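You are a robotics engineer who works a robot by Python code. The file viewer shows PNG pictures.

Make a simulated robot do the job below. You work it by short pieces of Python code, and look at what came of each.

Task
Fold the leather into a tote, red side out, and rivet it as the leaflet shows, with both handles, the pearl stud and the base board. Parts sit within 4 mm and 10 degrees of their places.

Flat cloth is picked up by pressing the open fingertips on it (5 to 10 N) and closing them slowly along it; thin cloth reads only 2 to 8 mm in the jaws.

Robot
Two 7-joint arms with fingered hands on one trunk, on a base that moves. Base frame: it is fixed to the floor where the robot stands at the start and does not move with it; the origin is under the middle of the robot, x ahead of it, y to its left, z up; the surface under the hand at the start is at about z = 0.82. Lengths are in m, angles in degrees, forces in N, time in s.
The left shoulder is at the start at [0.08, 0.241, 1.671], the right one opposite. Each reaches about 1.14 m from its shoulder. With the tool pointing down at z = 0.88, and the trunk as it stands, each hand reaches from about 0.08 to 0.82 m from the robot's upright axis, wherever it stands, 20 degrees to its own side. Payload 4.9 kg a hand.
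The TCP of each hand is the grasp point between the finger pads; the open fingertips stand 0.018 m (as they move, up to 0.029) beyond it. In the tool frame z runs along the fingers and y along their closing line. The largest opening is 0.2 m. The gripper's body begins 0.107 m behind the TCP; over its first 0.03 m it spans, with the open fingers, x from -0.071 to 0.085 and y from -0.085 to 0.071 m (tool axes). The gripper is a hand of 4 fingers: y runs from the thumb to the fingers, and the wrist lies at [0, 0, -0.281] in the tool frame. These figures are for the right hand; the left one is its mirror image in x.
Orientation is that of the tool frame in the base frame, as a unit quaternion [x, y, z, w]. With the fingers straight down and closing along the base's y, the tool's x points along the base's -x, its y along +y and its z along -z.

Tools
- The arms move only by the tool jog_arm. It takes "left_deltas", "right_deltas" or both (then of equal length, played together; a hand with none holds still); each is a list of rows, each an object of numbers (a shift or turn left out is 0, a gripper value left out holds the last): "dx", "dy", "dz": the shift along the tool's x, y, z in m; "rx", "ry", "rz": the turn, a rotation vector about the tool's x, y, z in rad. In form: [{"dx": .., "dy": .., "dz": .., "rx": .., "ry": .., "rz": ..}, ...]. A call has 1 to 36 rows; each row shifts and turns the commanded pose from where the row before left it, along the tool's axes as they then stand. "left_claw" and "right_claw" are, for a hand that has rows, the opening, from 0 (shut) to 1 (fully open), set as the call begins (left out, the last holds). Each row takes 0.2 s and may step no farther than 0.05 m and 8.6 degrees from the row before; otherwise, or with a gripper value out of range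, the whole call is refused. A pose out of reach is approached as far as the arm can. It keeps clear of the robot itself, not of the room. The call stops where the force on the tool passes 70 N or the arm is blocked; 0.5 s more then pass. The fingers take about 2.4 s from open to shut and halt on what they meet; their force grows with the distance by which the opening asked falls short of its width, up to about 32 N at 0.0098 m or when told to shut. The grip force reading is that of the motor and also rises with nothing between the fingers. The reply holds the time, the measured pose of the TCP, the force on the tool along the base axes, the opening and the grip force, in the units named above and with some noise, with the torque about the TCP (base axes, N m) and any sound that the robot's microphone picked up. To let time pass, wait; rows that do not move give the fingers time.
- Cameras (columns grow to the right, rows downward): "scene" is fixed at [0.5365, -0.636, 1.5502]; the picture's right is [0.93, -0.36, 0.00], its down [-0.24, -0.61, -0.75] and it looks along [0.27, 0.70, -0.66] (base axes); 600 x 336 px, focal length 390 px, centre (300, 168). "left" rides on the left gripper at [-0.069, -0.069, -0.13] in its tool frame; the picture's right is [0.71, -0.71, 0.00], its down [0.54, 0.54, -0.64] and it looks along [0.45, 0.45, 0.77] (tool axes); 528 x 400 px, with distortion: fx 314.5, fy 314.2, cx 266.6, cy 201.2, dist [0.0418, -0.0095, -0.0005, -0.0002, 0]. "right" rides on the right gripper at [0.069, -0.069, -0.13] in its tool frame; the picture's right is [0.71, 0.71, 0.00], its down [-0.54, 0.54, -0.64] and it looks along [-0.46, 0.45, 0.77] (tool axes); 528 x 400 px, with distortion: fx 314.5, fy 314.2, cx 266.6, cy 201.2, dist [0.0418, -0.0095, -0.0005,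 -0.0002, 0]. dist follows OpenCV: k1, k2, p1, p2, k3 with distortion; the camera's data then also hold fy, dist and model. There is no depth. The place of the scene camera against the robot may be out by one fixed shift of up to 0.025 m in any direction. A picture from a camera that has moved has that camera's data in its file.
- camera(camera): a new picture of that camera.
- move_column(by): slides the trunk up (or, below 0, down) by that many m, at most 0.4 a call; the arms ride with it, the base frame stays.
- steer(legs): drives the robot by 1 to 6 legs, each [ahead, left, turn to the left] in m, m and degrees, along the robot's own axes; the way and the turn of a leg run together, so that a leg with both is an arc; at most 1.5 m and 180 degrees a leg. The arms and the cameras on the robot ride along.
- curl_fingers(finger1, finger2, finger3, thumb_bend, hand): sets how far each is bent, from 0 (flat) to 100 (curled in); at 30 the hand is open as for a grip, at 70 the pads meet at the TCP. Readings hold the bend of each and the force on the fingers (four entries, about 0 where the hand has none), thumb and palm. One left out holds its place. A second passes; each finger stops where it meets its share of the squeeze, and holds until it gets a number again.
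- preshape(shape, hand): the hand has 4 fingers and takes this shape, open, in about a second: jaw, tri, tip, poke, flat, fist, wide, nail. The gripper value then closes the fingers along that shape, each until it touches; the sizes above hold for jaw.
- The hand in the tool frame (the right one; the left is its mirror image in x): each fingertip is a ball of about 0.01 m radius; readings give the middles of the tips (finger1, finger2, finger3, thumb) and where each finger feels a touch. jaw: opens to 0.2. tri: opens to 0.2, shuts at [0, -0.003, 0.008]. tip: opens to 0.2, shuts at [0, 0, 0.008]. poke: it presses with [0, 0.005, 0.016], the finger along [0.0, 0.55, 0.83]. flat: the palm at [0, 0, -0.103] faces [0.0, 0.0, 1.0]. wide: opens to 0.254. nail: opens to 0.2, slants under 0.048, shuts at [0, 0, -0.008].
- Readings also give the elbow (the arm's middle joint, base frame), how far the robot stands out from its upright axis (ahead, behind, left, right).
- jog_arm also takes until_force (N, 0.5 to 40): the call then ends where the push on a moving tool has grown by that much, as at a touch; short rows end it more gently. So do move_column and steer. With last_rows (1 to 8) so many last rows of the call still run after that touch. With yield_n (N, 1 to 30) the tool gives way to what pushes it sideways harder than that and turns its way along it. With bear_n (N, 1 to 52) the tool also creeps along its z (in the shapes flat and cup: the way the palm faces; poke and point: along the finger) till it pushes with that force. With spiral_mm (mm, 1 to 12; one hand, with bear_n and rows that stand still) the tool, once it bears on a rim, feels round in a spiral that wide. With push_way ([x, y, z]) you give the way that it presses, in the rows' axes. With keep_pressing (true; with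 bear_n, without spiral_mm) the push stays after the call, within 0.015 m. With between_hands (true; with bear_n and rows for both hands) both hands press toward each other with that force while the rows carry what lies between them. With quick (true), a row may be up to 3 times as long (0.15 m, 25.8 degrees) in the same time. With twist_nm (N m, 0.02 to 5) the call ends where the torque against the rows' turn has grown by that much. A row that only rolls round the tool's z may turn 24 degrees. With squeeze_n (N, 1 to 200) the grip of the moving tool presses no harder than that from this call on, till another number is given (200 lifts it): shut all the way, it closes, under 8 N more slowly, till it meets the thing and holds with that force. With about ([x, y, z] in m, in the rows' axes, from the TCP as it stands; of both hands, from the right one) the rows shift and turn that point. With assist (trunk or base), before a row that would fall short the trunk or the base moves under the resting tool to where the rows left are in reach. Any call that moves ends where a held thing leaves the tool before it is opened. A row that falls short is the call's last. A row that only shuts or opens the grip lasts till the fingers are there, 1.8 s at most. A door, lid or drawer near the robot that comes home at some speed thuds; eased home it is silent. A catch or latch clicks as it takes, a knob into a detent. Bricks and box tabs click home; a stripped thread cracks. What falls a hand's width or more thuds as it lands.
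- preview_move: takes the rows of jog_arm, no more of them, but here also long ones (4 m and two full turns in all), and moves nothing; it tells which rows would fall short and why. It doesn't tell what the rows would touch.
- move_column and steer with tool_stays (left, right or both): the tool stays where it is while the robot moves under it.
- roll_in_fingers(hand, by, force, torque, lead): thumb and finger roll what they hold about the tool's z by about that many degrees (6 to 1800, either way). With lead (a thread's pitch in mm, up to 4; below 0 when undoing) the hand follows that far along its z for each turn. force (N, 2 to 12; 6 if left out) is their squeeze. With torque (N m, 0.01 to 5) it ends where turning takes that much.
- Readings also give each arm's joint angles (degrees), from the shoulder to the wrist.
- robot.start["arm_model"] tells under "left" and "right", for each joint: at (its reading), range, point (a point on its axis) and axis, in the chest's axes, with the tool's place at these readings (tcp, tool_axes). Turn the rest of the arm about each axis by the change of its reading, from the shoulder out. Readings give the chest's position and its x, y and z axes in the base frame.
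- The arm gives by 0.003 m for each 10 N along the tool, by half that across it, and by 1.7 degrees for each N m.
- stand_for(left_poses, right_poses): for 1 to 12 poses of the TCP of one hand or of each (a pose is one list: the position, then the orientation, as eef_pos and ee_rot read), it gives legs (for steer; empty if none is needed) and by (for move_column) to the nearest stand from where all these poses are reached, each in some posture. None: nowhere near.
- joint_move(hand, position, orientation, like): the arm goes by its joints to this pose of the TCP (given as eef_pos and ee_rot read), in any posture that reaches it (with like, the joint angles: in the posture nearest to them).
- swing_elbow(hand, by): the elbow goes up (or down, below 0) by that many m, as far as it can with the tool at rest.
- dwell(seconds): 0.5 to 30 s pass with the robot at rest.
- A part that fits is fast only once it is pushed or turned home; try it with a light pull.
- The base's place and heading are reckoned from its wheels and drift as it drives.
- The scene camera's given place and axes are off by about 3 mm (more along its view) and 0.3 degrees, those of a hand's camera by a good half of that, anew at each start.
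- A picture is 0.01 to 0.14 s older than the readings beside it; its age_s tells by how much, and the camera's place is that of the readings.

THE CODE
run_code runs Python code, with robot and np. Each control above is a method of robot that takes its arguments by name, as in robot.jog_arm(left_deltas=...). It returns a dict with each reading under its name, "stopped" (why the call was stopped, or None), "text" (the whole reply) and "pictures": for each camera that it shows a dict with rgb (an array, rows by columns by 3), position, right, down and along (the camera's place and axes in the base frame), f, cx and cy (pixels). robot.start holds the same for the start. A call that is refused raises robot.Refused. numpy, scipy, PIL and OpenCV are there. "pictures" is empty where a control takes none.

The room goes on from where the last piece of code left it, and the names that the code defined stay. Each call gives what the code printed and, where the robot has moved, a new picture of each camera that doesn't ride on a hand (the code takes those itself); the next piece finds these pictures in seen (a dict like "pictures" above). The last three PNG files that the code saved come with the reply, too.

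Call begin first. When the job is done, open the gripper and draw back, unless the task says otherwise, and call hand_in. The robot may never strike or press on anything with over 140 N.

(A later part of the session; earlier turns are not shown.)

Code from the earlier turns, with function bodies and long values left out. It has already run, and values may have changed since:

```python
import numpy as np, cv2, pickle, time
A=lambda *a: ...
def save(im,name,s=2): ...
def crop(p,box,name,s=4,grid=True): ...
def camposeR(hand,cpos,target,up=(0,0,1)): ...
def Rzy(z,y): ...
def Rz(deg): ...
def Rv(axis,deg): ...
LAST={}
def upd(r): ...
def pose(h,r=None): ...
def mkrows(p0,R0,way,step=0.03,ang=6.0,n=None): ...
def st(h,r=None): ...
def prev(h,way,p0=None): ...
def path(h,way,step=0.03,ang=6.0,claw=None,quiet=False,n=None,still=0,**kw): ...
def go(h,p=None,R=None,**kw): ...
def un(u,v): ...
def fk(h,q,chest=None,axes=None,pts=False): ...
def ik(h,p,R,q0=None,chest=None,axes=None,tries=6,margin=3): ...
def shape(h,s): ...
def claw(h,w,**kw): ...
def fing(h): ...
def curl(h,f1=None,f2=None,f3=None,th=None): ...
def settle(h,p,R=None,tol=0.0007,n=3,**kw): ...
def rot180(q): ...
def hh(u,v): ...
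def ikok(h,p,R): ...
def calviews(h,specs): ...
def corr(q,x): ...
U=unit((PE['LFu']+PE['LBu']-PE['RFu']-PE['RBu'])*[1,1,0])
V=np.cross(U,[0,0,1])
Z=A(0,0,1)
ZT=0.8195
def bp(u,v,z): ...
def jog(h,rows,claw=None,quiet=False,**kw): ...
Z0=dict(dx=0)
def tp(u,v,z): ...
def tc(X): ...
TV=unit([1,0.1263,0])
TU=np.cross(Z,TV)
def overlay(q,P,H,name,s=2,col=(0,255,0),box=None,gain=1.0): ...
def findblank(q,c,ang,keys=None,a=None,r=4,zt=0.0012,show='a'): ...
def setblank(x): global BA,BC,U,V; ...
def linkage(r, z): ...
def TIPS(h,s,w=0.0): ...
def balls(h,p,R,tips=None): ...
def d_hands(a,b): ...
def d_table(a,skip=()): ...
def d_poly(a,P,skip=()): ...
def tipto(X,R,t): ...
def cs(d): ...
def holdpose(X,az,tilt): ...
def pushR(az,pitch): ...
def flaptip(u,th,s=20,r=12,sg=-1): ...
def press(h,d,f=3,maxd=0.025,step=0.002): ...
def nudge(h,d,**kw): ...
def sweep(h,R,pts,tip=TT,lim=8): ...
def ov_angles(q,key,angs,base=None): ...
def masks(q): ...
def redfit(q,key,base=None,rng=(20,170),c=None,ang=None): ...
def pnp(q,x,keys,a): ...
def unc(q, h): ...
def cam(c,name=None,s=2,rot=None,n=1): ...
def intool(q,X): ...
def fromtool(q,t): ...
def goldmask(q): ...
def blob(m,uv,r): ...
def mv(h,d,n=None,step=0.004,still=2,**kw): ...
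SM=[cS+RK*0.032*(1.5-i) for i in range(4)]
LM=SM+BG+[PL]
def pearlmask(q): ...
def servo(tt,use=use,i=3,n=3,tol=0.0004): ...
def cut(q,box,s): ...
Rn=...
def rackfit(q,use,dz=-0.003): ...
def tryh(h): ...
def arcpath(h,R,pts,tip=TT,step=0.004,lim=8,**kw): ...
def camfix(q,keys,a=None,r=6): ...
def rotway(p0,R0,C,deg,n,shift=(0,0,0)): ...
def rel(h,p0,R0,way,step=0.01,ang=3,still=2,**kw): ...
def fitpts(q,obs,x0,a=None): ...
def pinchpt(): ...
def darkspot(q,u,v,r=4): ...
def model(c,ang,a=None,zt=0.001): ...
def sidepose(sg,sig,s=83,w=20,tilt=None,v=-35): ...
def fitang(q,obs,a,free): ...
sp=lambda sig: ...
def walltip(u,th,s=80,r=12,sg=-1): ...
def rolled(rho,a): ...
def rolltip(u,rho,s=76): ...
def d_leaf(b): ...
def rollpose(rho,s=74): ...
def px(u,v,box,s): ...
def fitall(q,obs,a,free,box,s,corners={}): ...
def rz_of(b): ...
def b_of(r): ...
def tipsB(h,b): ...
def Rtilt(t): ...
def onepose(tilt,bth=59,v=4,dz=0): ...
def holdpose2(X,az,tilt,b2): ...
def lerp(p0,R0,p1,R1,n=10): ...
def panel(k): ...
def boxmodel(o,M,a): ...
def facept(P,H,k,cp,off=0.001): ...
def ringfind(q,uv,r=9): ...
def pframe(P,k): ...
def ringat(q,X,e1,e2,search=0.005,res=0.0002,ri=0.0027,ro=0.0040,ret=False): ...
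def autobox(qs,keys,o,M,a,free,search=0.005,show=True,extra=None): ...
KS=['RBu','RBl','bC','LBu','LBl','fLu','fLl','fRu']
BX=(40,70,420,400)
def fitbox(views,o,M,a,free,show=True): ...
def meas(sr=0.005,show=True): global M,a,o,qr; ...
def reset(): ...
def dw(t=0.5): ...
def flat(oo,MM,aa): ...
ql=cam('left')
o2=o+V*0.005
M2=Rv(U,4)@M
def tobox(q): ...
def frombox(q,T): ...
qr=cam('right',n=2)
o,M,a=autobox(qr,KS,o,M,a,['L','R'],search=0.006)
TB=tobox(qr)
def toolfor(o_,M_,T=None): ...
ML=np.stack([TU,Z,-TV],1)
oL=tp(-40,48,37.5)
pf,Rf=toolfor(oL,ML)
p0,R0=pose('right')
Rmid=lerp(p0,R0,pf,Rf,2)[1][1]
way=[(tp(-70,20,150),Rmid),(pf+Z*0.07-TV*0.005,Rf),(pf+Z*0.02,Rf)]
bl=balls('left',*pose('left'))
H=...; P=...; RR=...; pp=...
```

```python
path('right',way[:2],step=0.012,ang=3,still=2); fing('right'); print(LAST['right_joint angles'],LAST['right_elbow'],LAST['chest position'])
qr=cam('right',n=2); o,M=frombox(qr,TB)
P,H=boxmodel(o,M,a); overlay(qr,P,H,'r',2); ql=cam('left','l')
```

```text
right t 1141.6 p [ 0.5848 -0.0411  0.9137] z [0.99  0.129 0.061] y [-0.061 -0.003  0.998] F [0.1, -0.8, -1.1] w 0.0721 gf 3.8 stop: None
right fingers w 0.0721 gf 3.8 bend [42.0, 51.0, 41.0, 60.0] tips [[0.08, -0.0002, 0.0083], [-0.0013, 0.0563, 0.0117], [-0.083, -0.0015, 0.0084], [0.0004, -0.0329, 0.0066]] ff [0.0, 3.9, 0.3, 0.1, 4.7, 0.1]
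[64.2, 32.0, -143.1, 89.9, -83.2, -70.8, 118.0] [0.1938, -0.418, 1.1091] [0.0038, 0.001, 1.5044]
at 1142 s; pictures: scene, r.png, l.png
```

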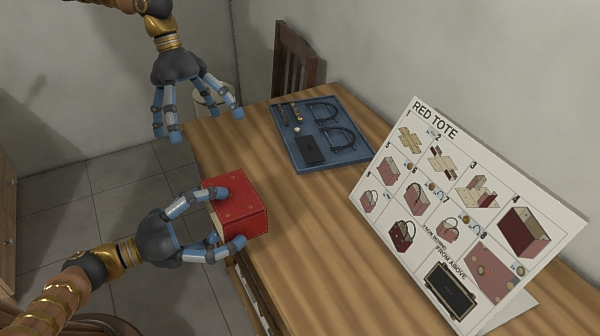

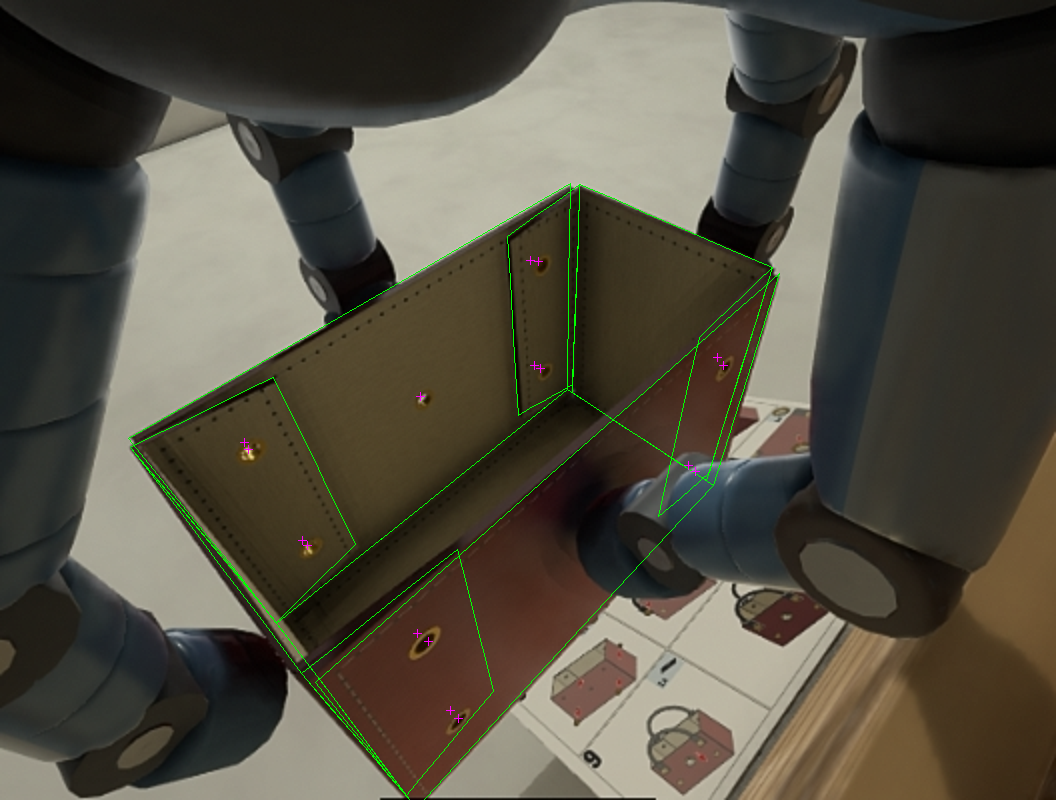

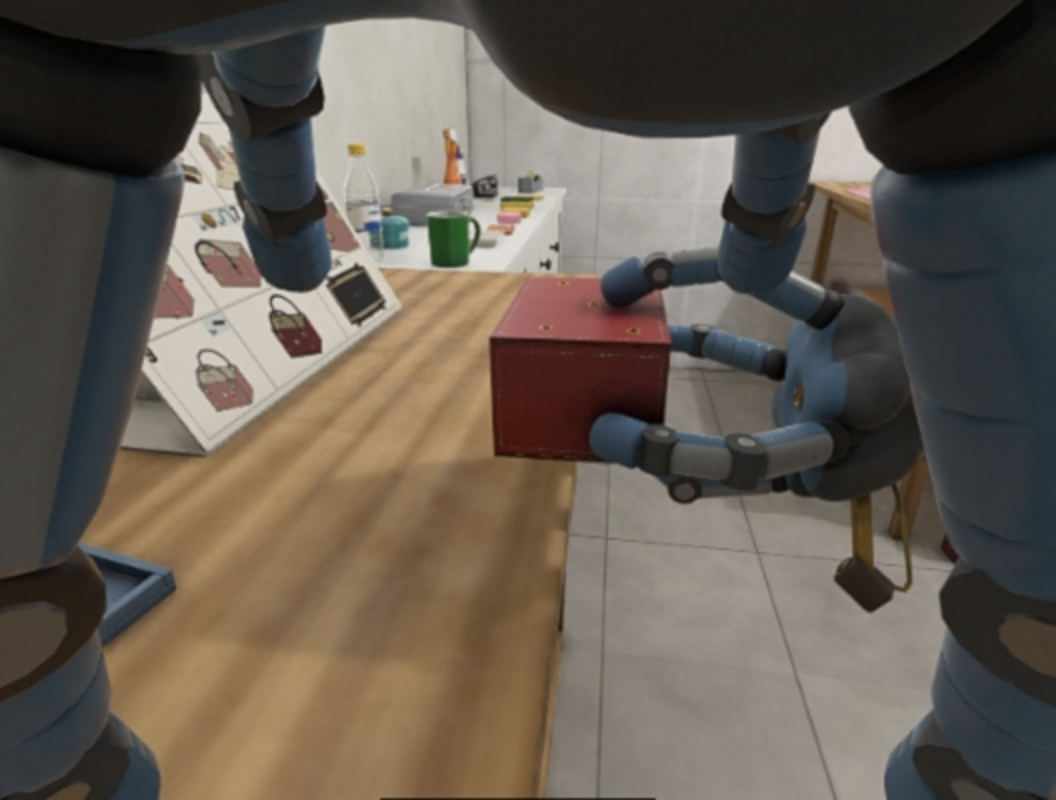

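```python
print({k:v for k,v in LAST.items() if not k.startswith(('left','right')) and k!='text'})
EL=[30,30,-60,80,40,-100,-20]
c0=A(LAST['chest position'])
for dx,cz in [(0,1.41),(0.03,1.44),(0.05,1.44),(0.05,1.46)]:
    ch=A(c0[0]+dx,c0[1],cz); print(dx,cz)
    print('  R',ik('right',pf,Rf,None,ch,tries=1), ik('right',pf,Rf@Rz(180),[64,32,-143,90,-83,-71,-60],ch,tries=1))
    print('  SM0',ik('left',SM[0],Rn,EL,ch,tries=1),ik('left',SM[0]+Z*0.05,Rn,EL,ch,tries=1))
    for du in [51,-51]: print('  hole',ik('left',tp(-40+du,20,110),Rzy(-Z,-TV),[30,55,-89,96,55,-95,-111],ch,tries=1),ik('left',tp(-40+du,20,110),Rzy(-Z,TV),[30,55,-89,96,55,-95,70],ch,tries=1))
```

```text
{'stopped': None, 'taken': '', 't': 1141.6, 'trunk travel left (down, up)': [-0.523, 0.317], 'robot x, y, heading': [-0.0014, -0.0008, -0.4], 'stands out': [0.696, 0.3, 0.689, 0.497], 'chest position': [0.0038, 0.001, 1.5044], 'chest axes': [[1.0, 0.0, -0.0031], [0.0, 1.0, -0.001], [0.0031, 0.001, 1.0]], 'stopped in row 13 (right hand)': "the force on the tool changed by as much as was asked; the commanded pose now lies on the row's line, as far along as the tool got", 'stopped in row 6 (right hand)': "the force on the tool changed by as much as was asked; the commanded pose now lies on the row's line, as far along as the tool got", 'stopped in row 3 (right hand)': 'the held thing left the tool; the commanded pose is now the measured one', 'stopped in row 5 (right hand)': "the force on the tool changed by as much as was asked; the commanded pose now lies on the row's line, as far along as the tool got", 'stopped in row 10 (right hand)': "the force on the tool changed by as much as was asked; the commanded pose now lies on the row's line, as far along as the tool got", 'stopped in row 4 (left hand)': 'the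 held thing left the tool; the commanded pose is now the measured one', 'stopped in row 6 (left hand)': 'the held thing left the tool; the commanded pose is now the measured one', 'stopped in row 3 (left hand)': "the force on the tool changed by as much as was asked; the commanded pose now lies on the row's line, as far along as the tool got", 'stopped in row 8 (left hand)': "the force on the tool changed by as much as was asked; the commanded pose now lies on the row's line, as far along as the tool got", 'stopped in row 9 (right hand)': "the force on the tool changed by as much as was asked; the commanded pose now lies on the row's line, as far along as the tool got", 'stopped in row 8 (right hand)': "the force on the tool changed by as much as was asked; the commanded pose now lies on the row's line, as far along as the tool got", 'stopped in row 7 (left hand)': "the force on the tool changed by as much as was asked; the commanded pose now lies on the row's line, as far along as the tool got", 'stopped in row 17 (left hand)': "the force on the tool changed by as much as was asked; the commanded pose now lies on the row's line, as far along as the tool got", 'stopped in row 10 (left hand)': "the force on the tool changed by as much as was asked; the commanded pose now lies on the row's line, as far along as the tool got"}
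0 1.41
  R (np.float64(0.0), array([  65.,   33., -142.,   94.,  -82.,  -70.,  115.])) (np.float64(0.0), array([  64.,   33., -142.,   94.,  -81.,  -70.,  -65.]))
  SM0 (np.float64(0.0), array([ 19.,  64., -38.,  16.,  33., -76., -46.])) (np.float64(0.0), array([ 24.,  60., -36.,  33.,  29., -87., -42.]))
  hole (np.float64(0.0), array([  27.,   57.,  -85.,   98.,   58.,  -98., -106.])) (np.float64(0.0), array([ 27.,  57., -85.,  98.,  58., -98.,  74.]))
  hole (np.float64(0.0), array([  13.,   60.,  -81.,   87.,   59.,  -96., -103.])) (np.float64(0.0), array([ 13.,  60., -81.,  87.,  59., -96.,  77.]))
0.03 1.44
  R (np.float64(4.7), array([  50.,   37., -144.,   89.,  -74.,  -84.,  120.])) (np.float64(4.7), array([  50.,   37., -144.,   89.,  -74.,  -84.,  -60.]))
  SM0 (np.float64(0.0), array([ 26.,  55., -40.,  34.,  31., -81., -41.])) (np.float64(0.0), array([ 28.,  54., -39.,  44.,  29., -89., -39.]))
  hole (np.float64(0.0), array([  29.,   54.,  -88.,  101.,   55.,  -98., -105.])) (np.float64(0.0), array([ 30.,  54., -88., 101.,  55., -97.,  75.]))
  hole (np.float64(0.0), array([  14.,   56.,  -84.,   90.,   56.,  -95., -101.])) (np.float64(0.0), array([ 14.,  56., -84.,  90.,  56., -95.,  79.]))
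0.05 1.44
  R (np.float64(15.0), array([  45.,   36., -144.,   89.,  -71.,  -91.,  120.])) (np.float64(15.0), array([  45.,   36., -144.,   89.,  -71.,  -91.,  -60.]))
  SM0 (np.float64(0.0), array([ 29.,  50., -41.,  44.,  29., -86., -40.])) (np.float64(0.0), array([ 31.,  50., -38.,  51.,  27., -93., -39.]))
  hole (np.float64(0.0), array([  31.,   53.,  -90.,  104.,   54.,  -99., -103.])) (np.float64(0.0), array([ 31.,  53., -90., 104.,  54., -98.,  77.]))
  hole (np.float64(0.0), array([ 15.,  55., -84.,  93.,  55., -96., -99.])) (np.float64(0.0), array([ 15.,  55., -85.,  93.,  55., -96.,  81.]))
0.05 1.46
  R (np.float64(13.3), array([  45.,   35., -144.,   85.,  -72.,  -90.,  123.])) (np.float64(13.3), array([  45.,   35., -144.,   85.,  -72.,  -90.,  -57.]))
  SM0 (np.float64(0.0), array([ 29.,  51., -42.,  40.,  30., -82., -40.])) (np.float64(0.0), array([ 30.,  50., -39.,  49.,  27., -90., -39.]))
  hole (np.float64(0.0), array([  31.,   52.,  -91.,  102.,   53.,  -97., -104.])) (np.float64(0.0), array([ 31.,  52., -91., 102.,  53., -97.,  77.]))
  hole (np.float64(0.0), array([  15.,   54.,  -85.,   92.,   54.,  -95., -100.])) (np.float64(0.0), array([ 15.,  54., -86.,  92.,  54., -95.,  80.]))
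at 1142 s; pictures: none, as the robot has not moved
```

```python
mv('left',A(0,0.06,0.0),step=0.02,quiet=True)
mv('right',TU*0.04+Z*0.01,step=0.008)
r=upd(robot.move_column(by=-0.1,tool_stays='both')); print(r['stopped']); st('right'); st('left'); fing('right')
print(LAST['chest position'],LAST['right_joint angles'],LAST['left_joint angles'])
```

```text
right t 1144.7 p [ 0.5797 -0.0013  0.9228] z [0.99  0.127 0.059] y [-0.059 -0.003  0.998] F [0.6, 0.3, -1.0] w 0.0721 gf 4.5 stop: None
None
right t 1146.7 p [ 0.5805 -0.0028  0.9248] z [0.99  0.128 0.066] y [-0.066 -0.006  0.998] F [-0.2, -0.9, -0.3] w 0.0721 gf 4.5 stop: None
left t 1146.7 p [0.5862 0.2603 0.9985] z [ 0.113 -0.418 -0.902] y [-0.516 -0.8    0.306] F [-0.3, -0.4, 0.6] w 0.1996 gf 0.1 stop: None
right fingers w 0.0721 gf 4.5 bend [42.0, 51.0, 41.0, 60.0] tips [[0.08, -0.0002, 0.0083], [-0.0013, 0.0563, 0.0117], [-0.083, -0.0015, 0.0084], [0.0004, -0.0329, 0.0066]] ff [0.0, 3.8, 0.3, 0.1, 4.6, 0.0]
[0.0043, 0.002, 1.4068] [65.7, 32.7, -140.9, 106.4, -77.5, -70.2, 101.4] [75.2, 70.6, -98.2, 118.4, 82.6, -70.3, -77.9]
at 1147 s; pictures: scene
```

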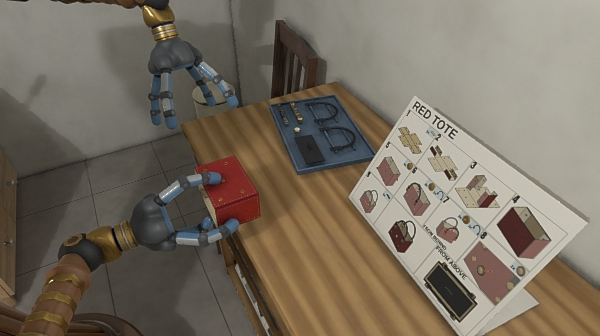

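```python
qr=cam('right',n=2); o,M=frombox(qr,TB); o,M,a=autobox(qr,KS,o,M,a,['L','R'],search=0.003); TB=tobox(qr); print(TB[0],TB[1][:,2])
oL=tp(0,48,37.5); pf,Rf=toolfor(oL,ML)
go('right',pf+Z*0.022,Rf,step=0.008,still=2)
pL,RL=camposeR('left',tp(400,-5,170),tp(0,0,50),up=(0,0,-1))
b=balls('left',pL,RL); print(d_table(b),d_hands(b,balls('right',*pose('right'))),ik('left',pL,RL,tries=1))
if d_table(b)[0]>25: go('left',pL,RL,step=0.02,still=2)
qr=cam('right',n=2); o,M=frombox(qr,TB); P,H=boxmodel(o,M,a); print(tc(o),M)
ql=cam('left',n=2); overlay(ql,{**P,'edge':[tp(-200,0,0),tp(200,0,0)]},H,'l',4,box=(160,110,420,310))
```

```text
scores [0.2, 0.19, 0.14, 0.32, 0.27, 0.3, 0.15, 0.17]
o [0.657  0.0066 0.9368] u [-0.12   0.993  0.009] z [-0.993 -0.121  0.013] {'L': 89.7, 'R': 88.8} res [0.1 0.3 0.4 0.1 0.2 0.2 0.2 0.1]
[-0.001   0.0073  0.0771] [ 0.007   0.0795 -0.9968]
right t 1148.8 p [ 0.5815 -0.005   0.865 ] z [0.987 0.137 0.08 ] y [-0.082  0.009  0.997] F [0.1, 1.2, -0.5] w 0.0721 gf 4.5 stop: None
(54, 'th.tip') (122, 'f2.tip', 'f1.1') (np.float64(0.0), array([  77.,   63., -102.,  111.,   86.,  -66.,  -95.]))
left t 1150.2 p [0.5762 0.2449 0.931 ] z [ 0.078 -0.543 -0.836] y [-0.616 -0.685  0.388] F [0.2, 0.4, 0.0] w 0.1996 gf 0.0 stop: None
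[-0.2 48.7 58. ] [[-0.1287  0.001  -0.9917]
 [ 0.9917  0.0064 -0.1287]
 [-0.0062  1.      0.0018]]
at 1150 s; pictures: scene, l.png
```

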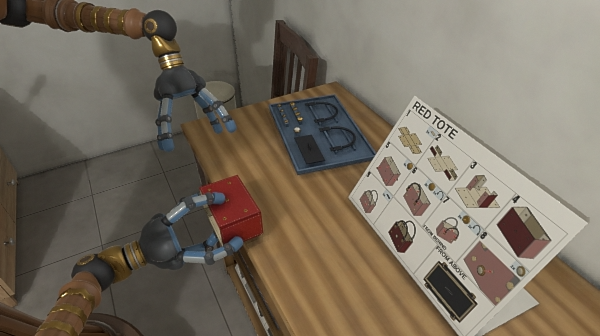

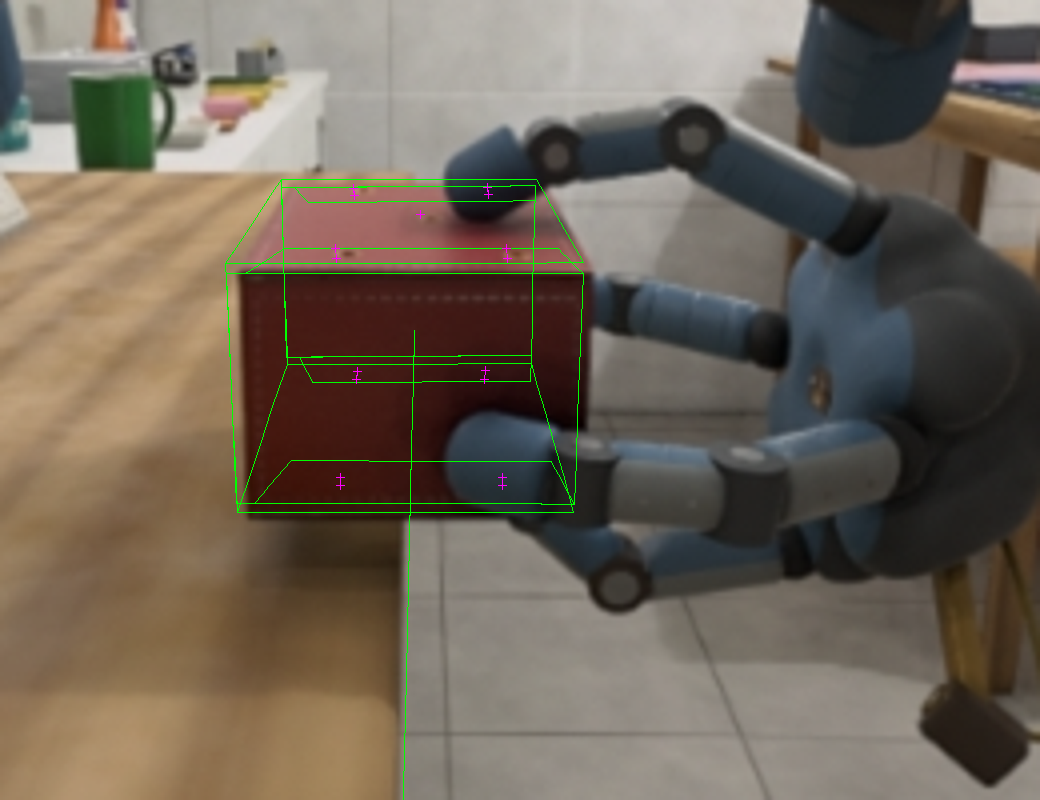

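```python
mv('right',TV*0.003-Z*0.015,step=0.003,quiet=True); fing('right')
for i in range(8):
    mv('right',-Z*0.001,still=3,quiet=True); ff=LAST['right_finger forces']; 
    qr=cam('right'); o,M=frombox(qr,TB); o,M,a2=autobox(qr,KS,o,M,a,[],search=0.003,show=False); T2=tobox(qr)
    print(i,ff,LAST['right_ft_force'],tc(o),np.round(T2[0]*1000,1),np.round(M[:,2],3))
    if ff[1]>ff[4]+0.5: break
ql=cam('left',n=2); crop(ql,(160,110,420,310),'l',4)
```

```text
right fingers w 0.0721 gf 4.3 bend [42.0, 51.0, 41.0, 60.0] tips [[0.08, -0.0002, 0.0083], [-0.0013, 0.0563, 0.0117], [-0.083, -0.0015, 0.0084], [0.0004, -0.0329, 0.0066]] ff [0.1, 3.9, 0.2, 0.0, 4.7, 0.0]
0 [0.1, 4.1, 0.2, 0.0, 4.7, 0.0] [-0.2, 0.2, -1.6] [ 0.8 49.9 42.9] [-1.1  7.5 77.3] [-0.992 -0.127  0.002]
1 [0.0, 3.9, 0.2, 0.1, 4.7, 0.0] [-0.5, -0.6, -0.6] [ 0.7 50.3 40.8] [-1.1  7.5 77.3] [-0.992 -0.128  0.002]
2 [0.0, 4.0, 0.3, 0.1, 4.7, 0.0] [-0.4, -0.2, -0.4] [ 1.  51.6 40.5] [-1.1  7.5 77.2] [-0.992 -0.126  0.003]
3 [0.1, 4.1, 0.2, 0.0, 4.5, 0.0] [-1.2, -0.5, -1.2] [ 0.1 50.2 40.5] [-1.3  7.7 77.3] [-0.992 -0.125 -0.   ]
4 [0.0, 4.2, 0.3, 0.0, 4.0, 0.1] [1.0, 0.4, -0.6] [-0.3 51.  37.2] [-1.4  7.5 77.2] [-0.992 -0.127  0.   ]
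5 [0.0, 3.7, 0.4, 0.0, 0.0, 0.1] [0.1, -0.8, 3.6] [ 0.9 50.9 38.7] [-1.2  8.3 77.2] [-0.991 -0.13  -0.007]
at 1158 s; pictures: scene, l.png
```

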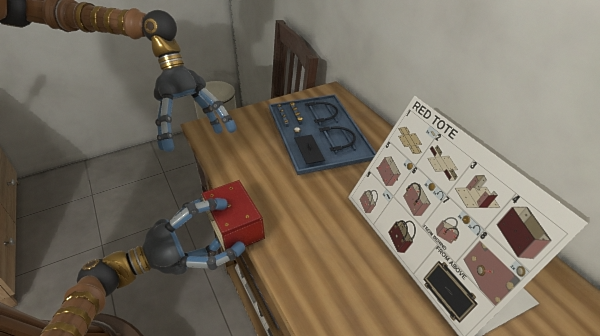

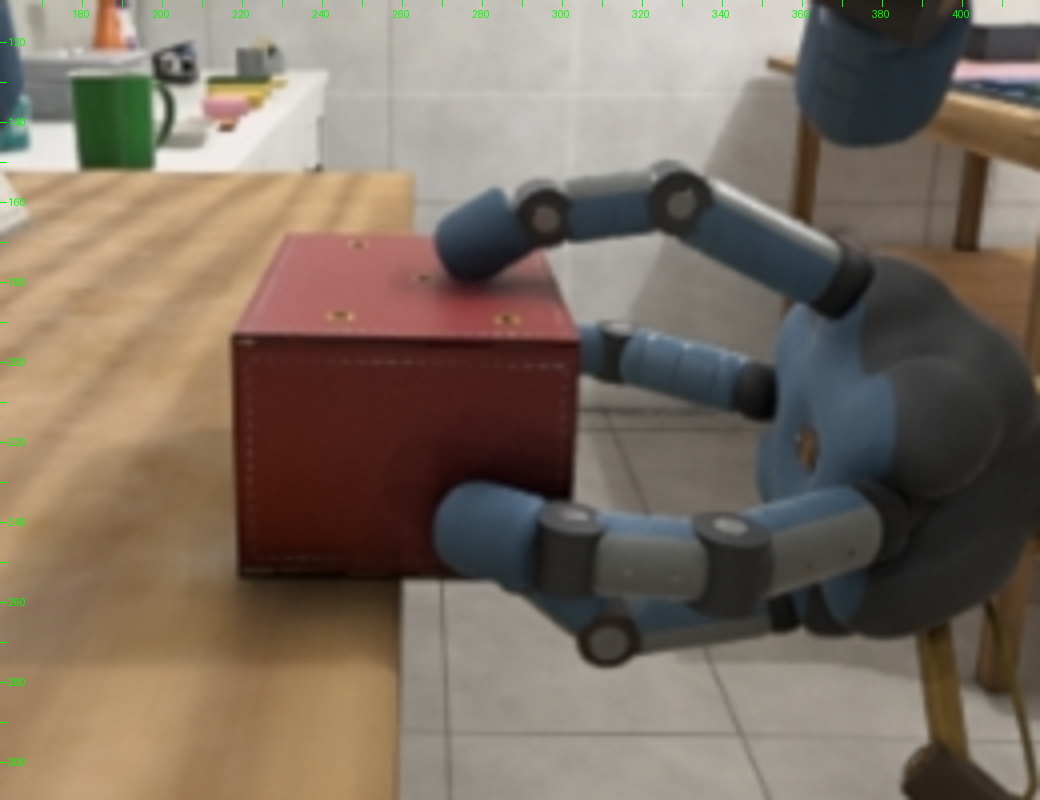

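```python
for i in range(4):
    mv('right',Z*0.0004,still=3,quiet=True); ff=LAST['right_finger forces']; print(ff,LAST['right_ft_force'])
    if ff[4]>1.5: break
qr=cam('right',n=2); o,M=frombox(qr,TB); o,M,a=autobox(qr,KS,o,M,a,['L','R'],search=0.003); TB=tobox(qr)
P,H=boxmodel(o,M,a); br=balls('right',*pose('right'))
# left camera straight above the left lower hole
for up in [TU,-TU,TV,-TV]:
    pL,RL=camposeR('left',H['bLl']+Z*0.2,H['bLl'],up=up); b=balls('left',pL,RL)
    print(np.round(up,1),tc(pL),d_hands(b,br),d_table(b),d_poly(b,P),ik('left',pL,RL,tries=1))
```

```text
[0.1, 3.7, 0.1, 0.1, 0.5, 0.1] [-1.5, -0.4, 3.8]
[0.1, 3.8, 0.2, 0.0, 0.7, 0.0] [0.0, 0.2, 3.0]
[0.0, 4.0, 0.2, 0.1, 0.7, 0.1] [0.0, -0.1, 3.1]
[0.0, 3.4, 0.2, 0.1, 1.0, 0.0] [0.0, 0.1, 2.4]
scores [0.17, 0.14, 0.12, 0.28, 0.19, 0.32, 0.02, 0.17]
o [0.6602 0.0073 0.8591] u [-0.126  0.992  0.005] z [-0.992 -0.126 -0.017] {'L': 89.6, 'R': 89.2} res [0.1 0.2 0.3 0.2 0.3 0.2 0.1]
[-0.1  1.   0. ] [ 60.7  21.9 113.1] (-6, 'f2.1', 'f2.1') (46, 'f3.tip') (-2, 'f2.1', 'B') (np.float64(0.0), array([   6.,   78., -109.,   78.,   77., -109.,  -52.]))
[ 0.1 -1.  -0. ] [ 42.8  21.9 113.1] (14, 'f3.tip', 'f1.1') (46, 'f2.tip') (15, 'f3.tip', 'L') (np.float64(0.0), array([ 56.,  54., -96., 106.,  77., -62.,  97.]))
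[1.  0.1 0. ] [ 51.8  30.8 113.1] (-3, 'f3.1', 'f2.1') (51, 'f2.tip') (-10, 'f3.2', 'B') (np.float64(0.0), array([  34.,   69., -114.,  120.,   21.,  -90., -121.]))
[-1.  -0.1 -0. ] [ 51.8  12.9 113.1] (43, 'f1.tip', 'f2.1') (46, 'f2.tip') (5, 'f2.tip', 'base') (np.float64(0.0), array([  18.,   72.,  -98.,   62.,  110., -100.,    7.]))
at 1161 s; pictures: scene
```

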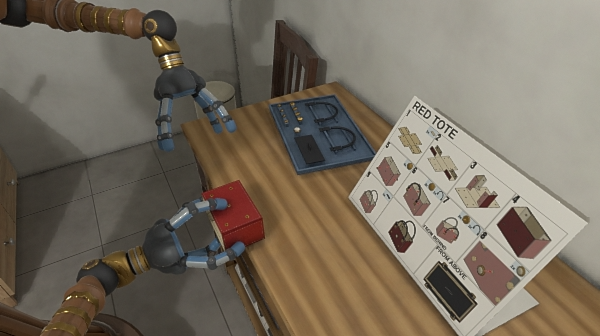

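```python
for i in range(5):
    mv('right',Z*0.0004,still=3,quiet=True); ff=LAST['right_finger forces']; print(ff,LAST['right_ft_force'])
    if ff[4]>2.2: break
qr=cam('right',n=2); o,M=frombox(qr,TB); o,M,a=autobox(qr,KS,o,M,a,['L','R'],search=0.003); TB=tobox(qr)
print(LM)
```

```text
[0.0, 3.6, 0.2, 0.1, 1.0, 0.0] [-1.3, -0.1, 2.7]
[0.0, 2.7, 0.2, 0.1, 1.5, 0.0] [1.1, -0.2, 1.7]
[0.0, 2.5, 0.2, 0.0, 1.8, 0.0] [-0.8, -0.6, 0.2]
[0.1, 2.5, 0.1, 0.0, 1.8, 0.0] [-0.3, 0.3, 0.9]
[0.1, 3.3, 0.3, 0.0, 4.3, 0.0] [-0.3, -0.4, -1.1]
scores [0.16, 0.13, 0.13, 0.27, 0.19, 0.3, 0.0, 0.15]
o [0.6617 0.0068 0.8606] u [-0.12   0.993  0.001] z [-0.992 -0.12  -0.034] {'L': 89.7, 'R': 88.9} res [0.2 0.2 0.4 0.3 0.2 0.2 0.2]
[array([0.8736, 0.4428, 0.8419]), array([0.8713, 0.4109, 0.8419]), array([0.8689, 0.379 , 0.8419]), array([0.8666, 0.3471, 0.8419]), array([0.9184, 0.4393, 0.8413]), array([0.9161, 0.4074, 0.8413]), array([0.9137, 0.3755, 0.8413]), array([0.9113, 0.3436, 0.8413]), array([0.8816, 0.2921, 0.8426])]
at 1166 s; pictures: scene
```

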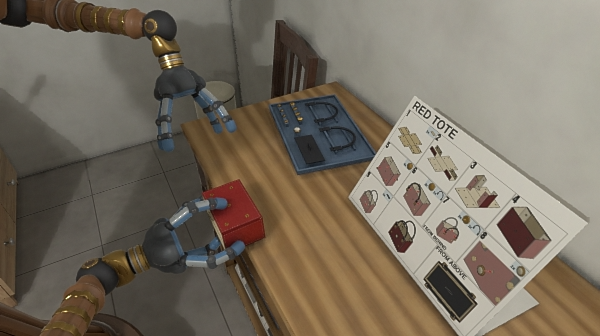

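```python
ql=cam('left',n=3); crop(ql,(200,140,320,270),'l',8); print(TB)
P,H=boxmodel(o,M,a); overlay(qr,P,H,'r',3,box=BX)
```

```text
(array([-0.0014,  0.0079,  0.0781]), array([[ 0.9996, -0.0216,  0.0166],
       [ 0.0209,  0.9988,  0.044 ],
       [ 0.0175,  0.0436, -0.9989]]))
at 1166 s; pictures: l.png, r.png
```

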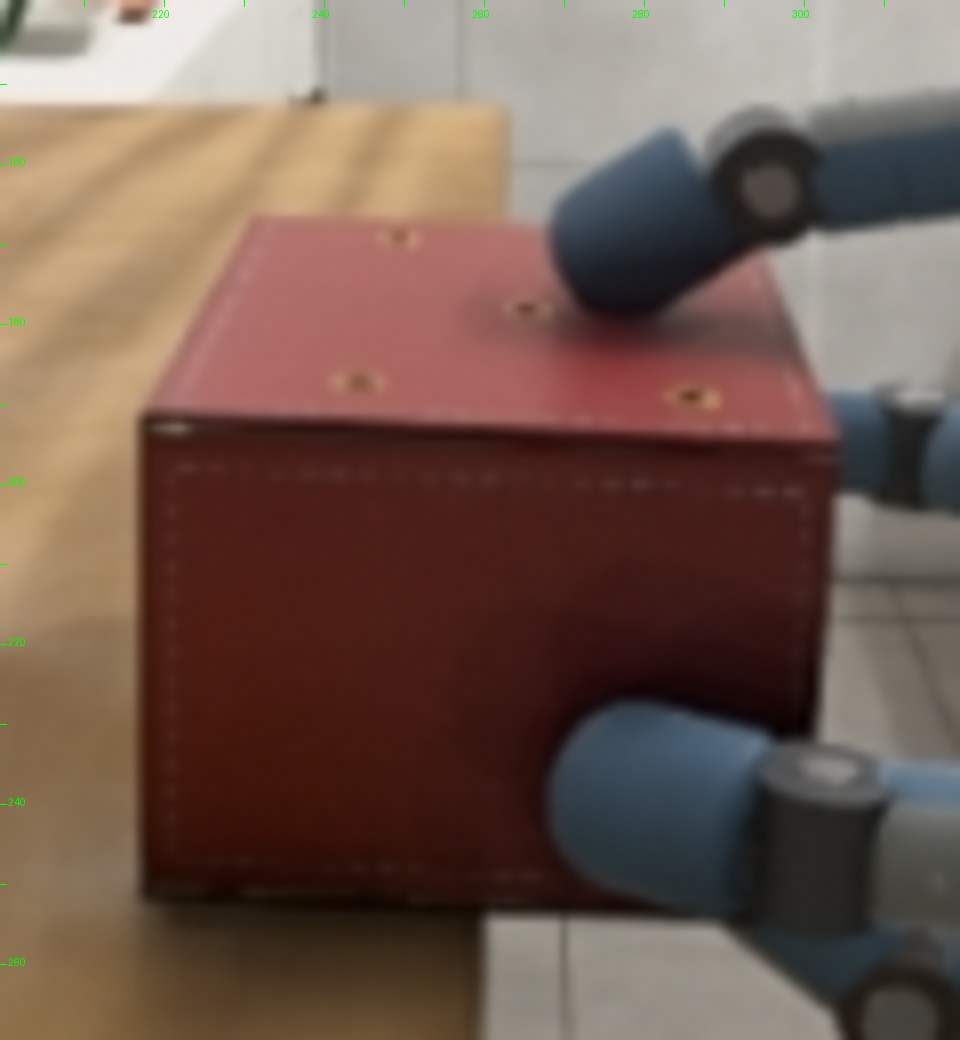

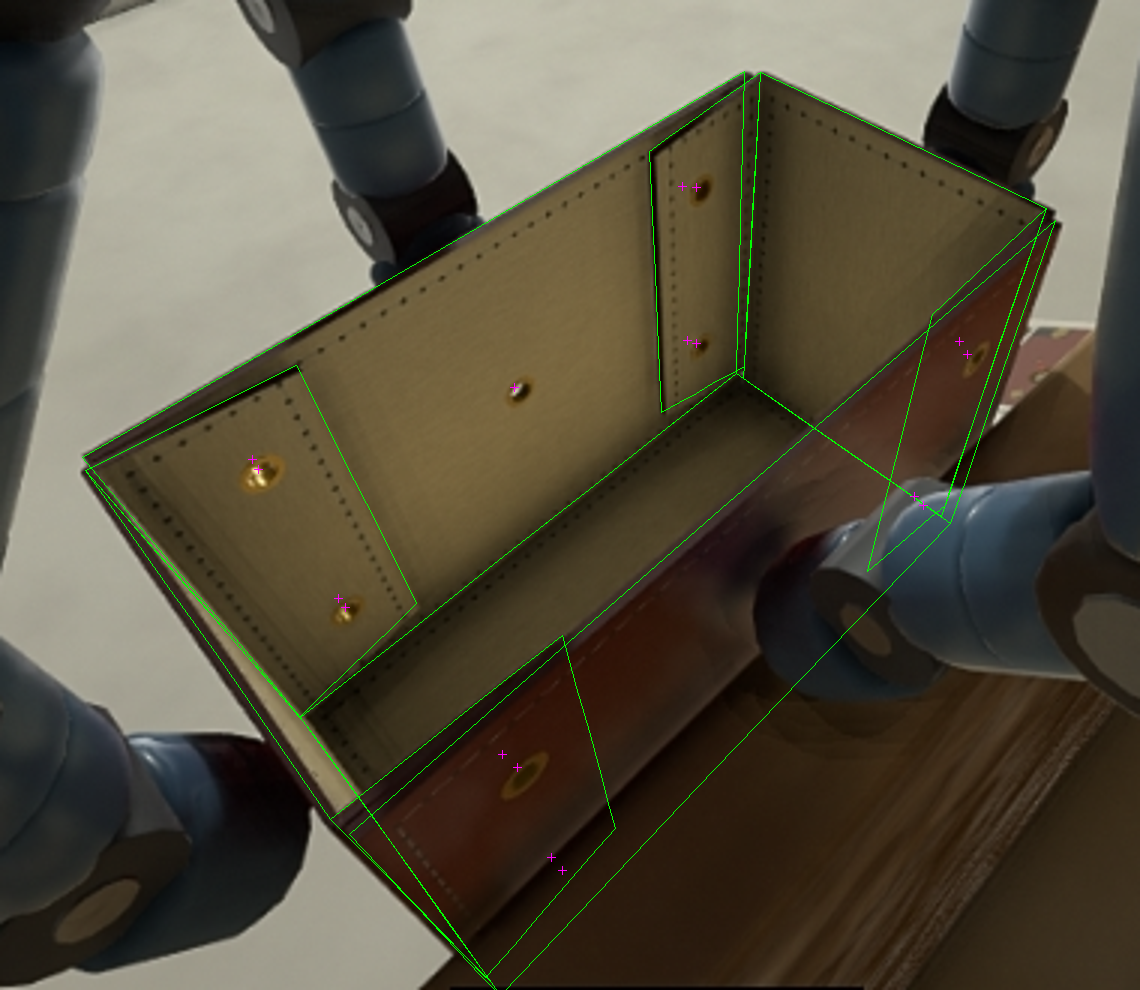

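```python
KL=['RBu','RBl','bC','LBu','LBl','fLu','fRu']
def boxnow(keys=None,free=[],sr=0.003,show=False):
    global qr,o,M,a,TB,P,H
    qr=cam('right',n=2); o,M=frombox(qr,TB); o,M,a=autobox(qr,keys or KL,o,M,a,free,search=sr,show=show); TB=tobox(qr); P,H=boxmodel(o,M,a)
    print('box',tc(o),'u',np.round(M[:,0],3),'z',np.round(M[:,2],3),LAST['right_finger forces'],LAST['right_ft_force'])
def turn(h,axis,deg,c,n=None,**kw):
    p0,R0=pose(h); Q=Rv(axis,deg); n=n or max(2,int(abs(deg)/2)+1)
    way=[(c+Rv(axis,deg*i/n)@(p0-c),Rv(axis,deg*i/n)@R0) for i in range(1,n+1)]
    return jog(h,mkrows(p0,R0,way,n=1)+[Z0]*2,quiet=True,**kw)
boxnow()
turn('right',TU,2.3,tp(0,-5,0),n=4); boxnow()
for i in range(5):
    ff=LAST['right_finger forces']
    if ff[4]<ff[1]+0.1: break
    mv('right',-Z*0.0005,still=3,quiet=True); boxnow()
ql=cam('left',n=3); crop(ql,(200,140,320,270),'l',8)
```

```text
box [ 0.2 52.1 41.3] u [-0.12   0.993  0.002] z [-0.992 -0.12  -0.035] [0.1, 3.3, 0.3, 0.0, 4.3, 0.0] [-0.3, -0.4, -1.1]
box [ 1.5 53.3 41.5] u [-0.123  0.992  0.008] z [-0.992 -0.123  0.01 ] [0.2, 3.7, 0.2, 0.0, 4.5, 0.1] [0.0, -0.2, -0.2]
box [ 1.6 52.6 39.2] u [-0.124  0.992  0.006] z [-0.992 -0.125  0.011] [0.2, 3.6, 0.1, 0.0, 4.5, 0.0] [0.0, -0.3, -0.6]
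box [ 0.7 53.6 37.8] u [-0.119  0.993  0.004] z [-0.993 -0.119  0.011] [0.1, 3.7, 0.1, 0.0, 4.4, 0.0] [1.1, -0.5, 0.1]
box [ 0.7 53.4 38.7] u [-0.123  0.992  0.004] z [-0.992 -0.123  0.009] [0.1, 4.0, 0.1, 0.0, 4.1, 0.1] [-0.5, 0.7, 0.1]
box [ 0.7 53.6 38.7] u [-0.124  0.992  0.004] z [-0.992 -0.124  0.009] [0.1, 3.9, 0.1, 0.0, 4.0, 0.0] [-1.0, 0.0, 0.3]
box [ 1.9 53.  38.7] u [-0.12   0.993  0.006] z [-0.993 -0.12   0.001] [0.1, 4.1, 0.2, 0.1, 3.7, 0.0] [-0.3, 0.7, 0.9]
at 1172 s; pictures: scene, l.png
```

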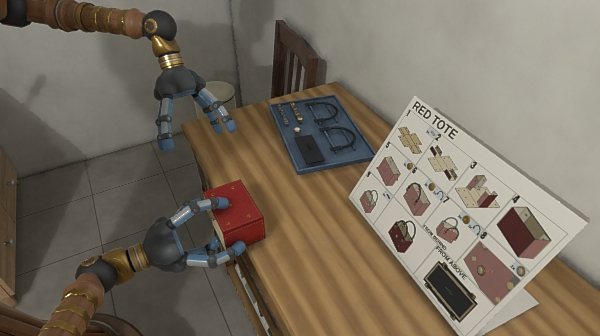

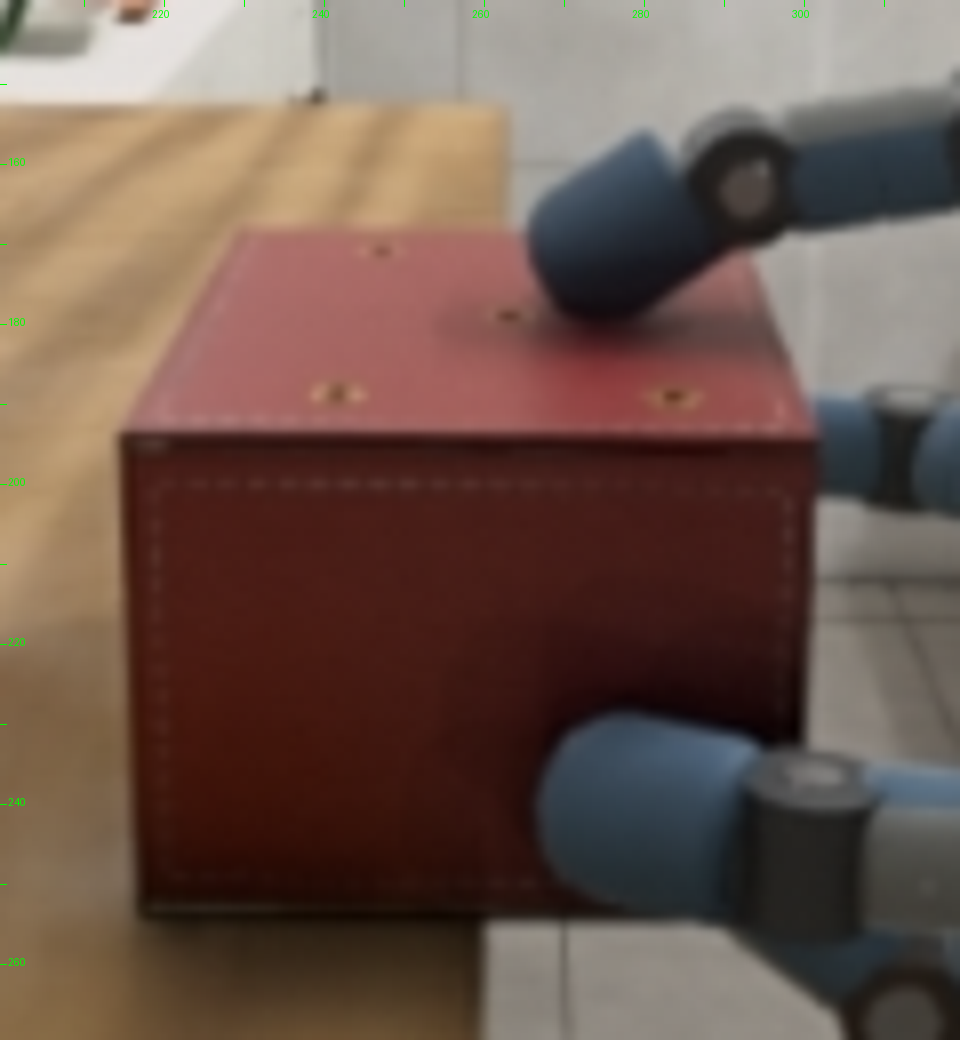

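```python
jog('left',[Z0],squeeze_n=200,quiet=True)
p0,R0=pose('left')
way=[(A(0.68,0.33,1.0),lerp(p0,R0,p0,Rn,2)[1][1]),(LM[3]+Z*0.08,Rn)]
print(prev('left',way))
path('left',way,step=0.025,ang=6); print(LAST['left_joint angles'],LAST['chest position'])
shape('left','nail'); claw('left',0.085); fing('left')
go('left',LM[3]+Z*0.025,Rn,step=0.01,still=2)
q=cam('left','l',n=2); print(rackfit(q,[1,2,4,5,6])); boxnow()
```

```text
every row is in reach
left fingertips at the last pose, as now bent (base frame): [[0.801, 0.26, 0.914], [0.955, 0.281, 0.919], [0.934, 0.435, 0.923], [0.78, 0.414, 0.918]]
left t 1176.0 p [0.87   0.3456 0.9283] z [ 0.022  0.024 -0.999] y [ 0.797 -0.604  0.003] F [0.2, -1.1, -0.3] w 0.1996 gf 0.1 stop: None
[33.3, 74.4, -89.6, 53.0, 75.3, -80.0, -16.1] [0.0057, 0.0009, 1.4055]
left nail w 0.0176 gf 0.0 bend [0.0, 74.0, 0.0, 61.0] tips [[-0.1424, 0.0009, -0.0111], [0.0001, 0.0137, -0.0099], [0.1433, -0.0005, -0.0104], [-0.0004, -0.0177, -0.0101]] ff [0.1, 0.0, 0.1, 0.1, 0.1, 0.0]
left t 1182.7 p [0.8652 0.3491 0.8642] z [ 0.02   0.028 -0.999] y [ 0.796 -0.606 -0.001] F [-0.2, -0.2, 0.1] w 0.0174 gf 0.0 stop: None
(array([ 0.0025,  0.002 , -0.0053]), array([ 0.1,  1.4,  0.8, -0.2,  0. , -0.7, -0.9, -0.7]))
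box [ 0.9 53.7 37.7] u [-0.118  0.993  0.005] z [-0.993 -0.118  0.005] [0.1, 4.1, 0.1, 0.0, 3.5, 0.0] [-0.4, 0.2, -0.2]
at 1183 s; pictures: scene, l.png
```

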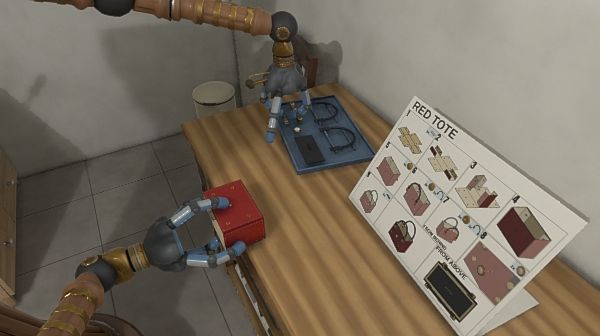

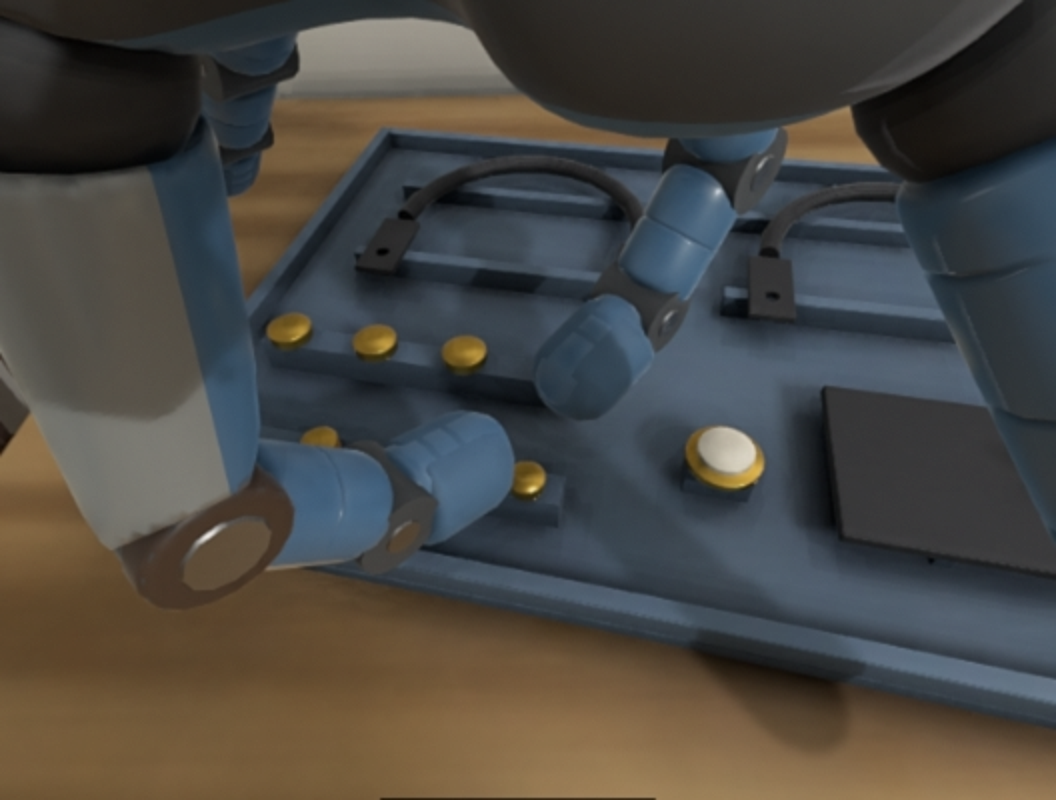

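```python
q=servo(A(0,0,0.020),use=[3,4,5,6],i=3); print(rackfit(q,[3,4,5,6]))
mv('left',q['tR']@A(0,0,0.012),step=0.003,quiet=True)
q=servo(A(0,0,0.008),use=[1,4,5,6],i=3); print(rackfit(q,[1,4,5,6]),rackfit(q,[3,1,4,5,6]))
q=servo(A(0,0,0.0023),use=[1,4,5,6],i=3); st('left'); fing('left')
crop(q,(100,130,400,300),'l',4)
```

```text
servo err [ 0.01  0.11 -0.8 ]
(array([-0.0031, -0.    , -0.0014]), array([ 0.4, -0.9, -0.6,  0.6, -0.2,  0.2,  0.3,  0.3]))
servo err [-0.22 -0.17 -0.14]
(array([-0.0015,  0.0008, -0.0012]), array([ 0.3, -0.3, -0.4,  0.4, -0.2, -0.1,  0.2, -0. ])) (array([-0.0017,  0.0008, -0.0013]), array([ 0.4, -0.8,  0.1, -0. , -0.5,  0.6, -0.3,  0.1,  0.1,  0.2]))
servo err [ 0.43 -0.69  0.4 ]
left t 1190.3 p [0.8663 0.3473 0.8435] z [ 0.02   0.028 -0.999] y [ 0.796 -0.606 -0.001] F [0.3, -0.9, 0.4] w 0.0174 gf 0.0 stop: None
left nail w 0.0174 gf 0.0 bend [0.0, 72.0, 0.0, 61.0] tips [[-0.1458, -0.0003, -0.0137], [0.0009, 0.0177, -0.0076], [0.146, 0.0002, -0.014], [0.0001, -0.018, -0.0082]] ff [0.0, 0.0, 0.0, 0.1, 0.1, 0.0]
at 1190 s; pictures: scene, l.png
```

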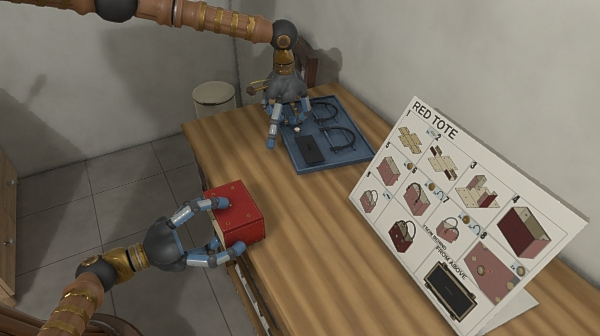

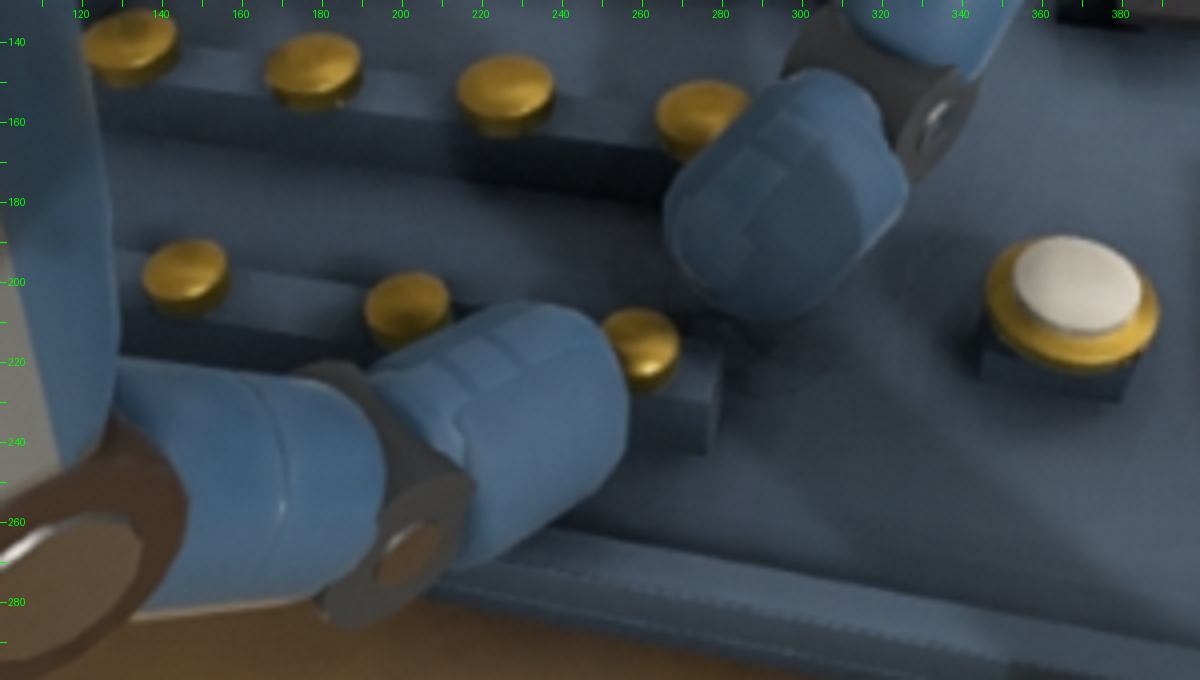

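```python
jog('left',[Z0]*6,claw=0,squeeze_n=2.5); fing('left')
for i in range(4):
    dw(0.7); 
    if LAST['left_finger forces'][1]>1.5: break
fing('left')
q1=cam('left',n=2)
mv('left',Z*0.012,step=0.002); fing('left')
q2=cam('left',n=2)
save(np.hstack([q1['rgb'][160:260,200:330],q2['rgb'][160:260,200:330]]),'l',5)
```

```text
left t 1192.3 p [0.8663 0.3474 0.8435] z [ 0.02   0.028 -0.999] y [ 0.796 -0.606 -0.001] F [-1.0, 1.0, 0.6] w 0.0041 gf 1.8 stop: None
left nail w 0.0041 gf 1.8 bend [13.0, 74.0, 12.0, 64.0] tips [[-0.1351, -0.0002, -0.0046], [0.0001, 0.0118, -0.0079], [0.1351, -0.0005, -0.0042], [-0.0001, -0.0109, -0.0089]] ff [0.0, 1.7, 0.1, 0.1, 1.9, 0.1]
left nail w 0.0041 gf 2.6 bend [13.0, 74.0, 12.0, 64.0] tips [[-0.1351, -0.0002, -0.0046], [0.0001, 0.0118, -0.0079], [0.1351, -0.0005, -0.0042], [-0.0001, -0.0109, -0.0089]] ff [0.1, 1.7, 0.0, 0.0, 1.8, 0.1]
left t 1194.7 p [0.8633 0.3465 0.8552] z [ 0.02   0.028 -0.999] y [ 0.796 -0.606 -0.001] F [0.5, 0.4, -0.6] w 0.0042 gf 2.8 stop: None
left nail w 0.0042 gf 2.8 bend [13.0, 74.0, 14.0, 64.0] tips [[-0.1351, -0.0002, -0.0046], [0.0001, 0.0118, -0.0079], [0.1341, 0.0003, -0.0044], [-0.0001, -0.0109, -0.0089]] ff [0.0, 2.3, 0.0, 0.1, 2.2, 0.0]
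at 1195 s; pictures: scene, l.png
```

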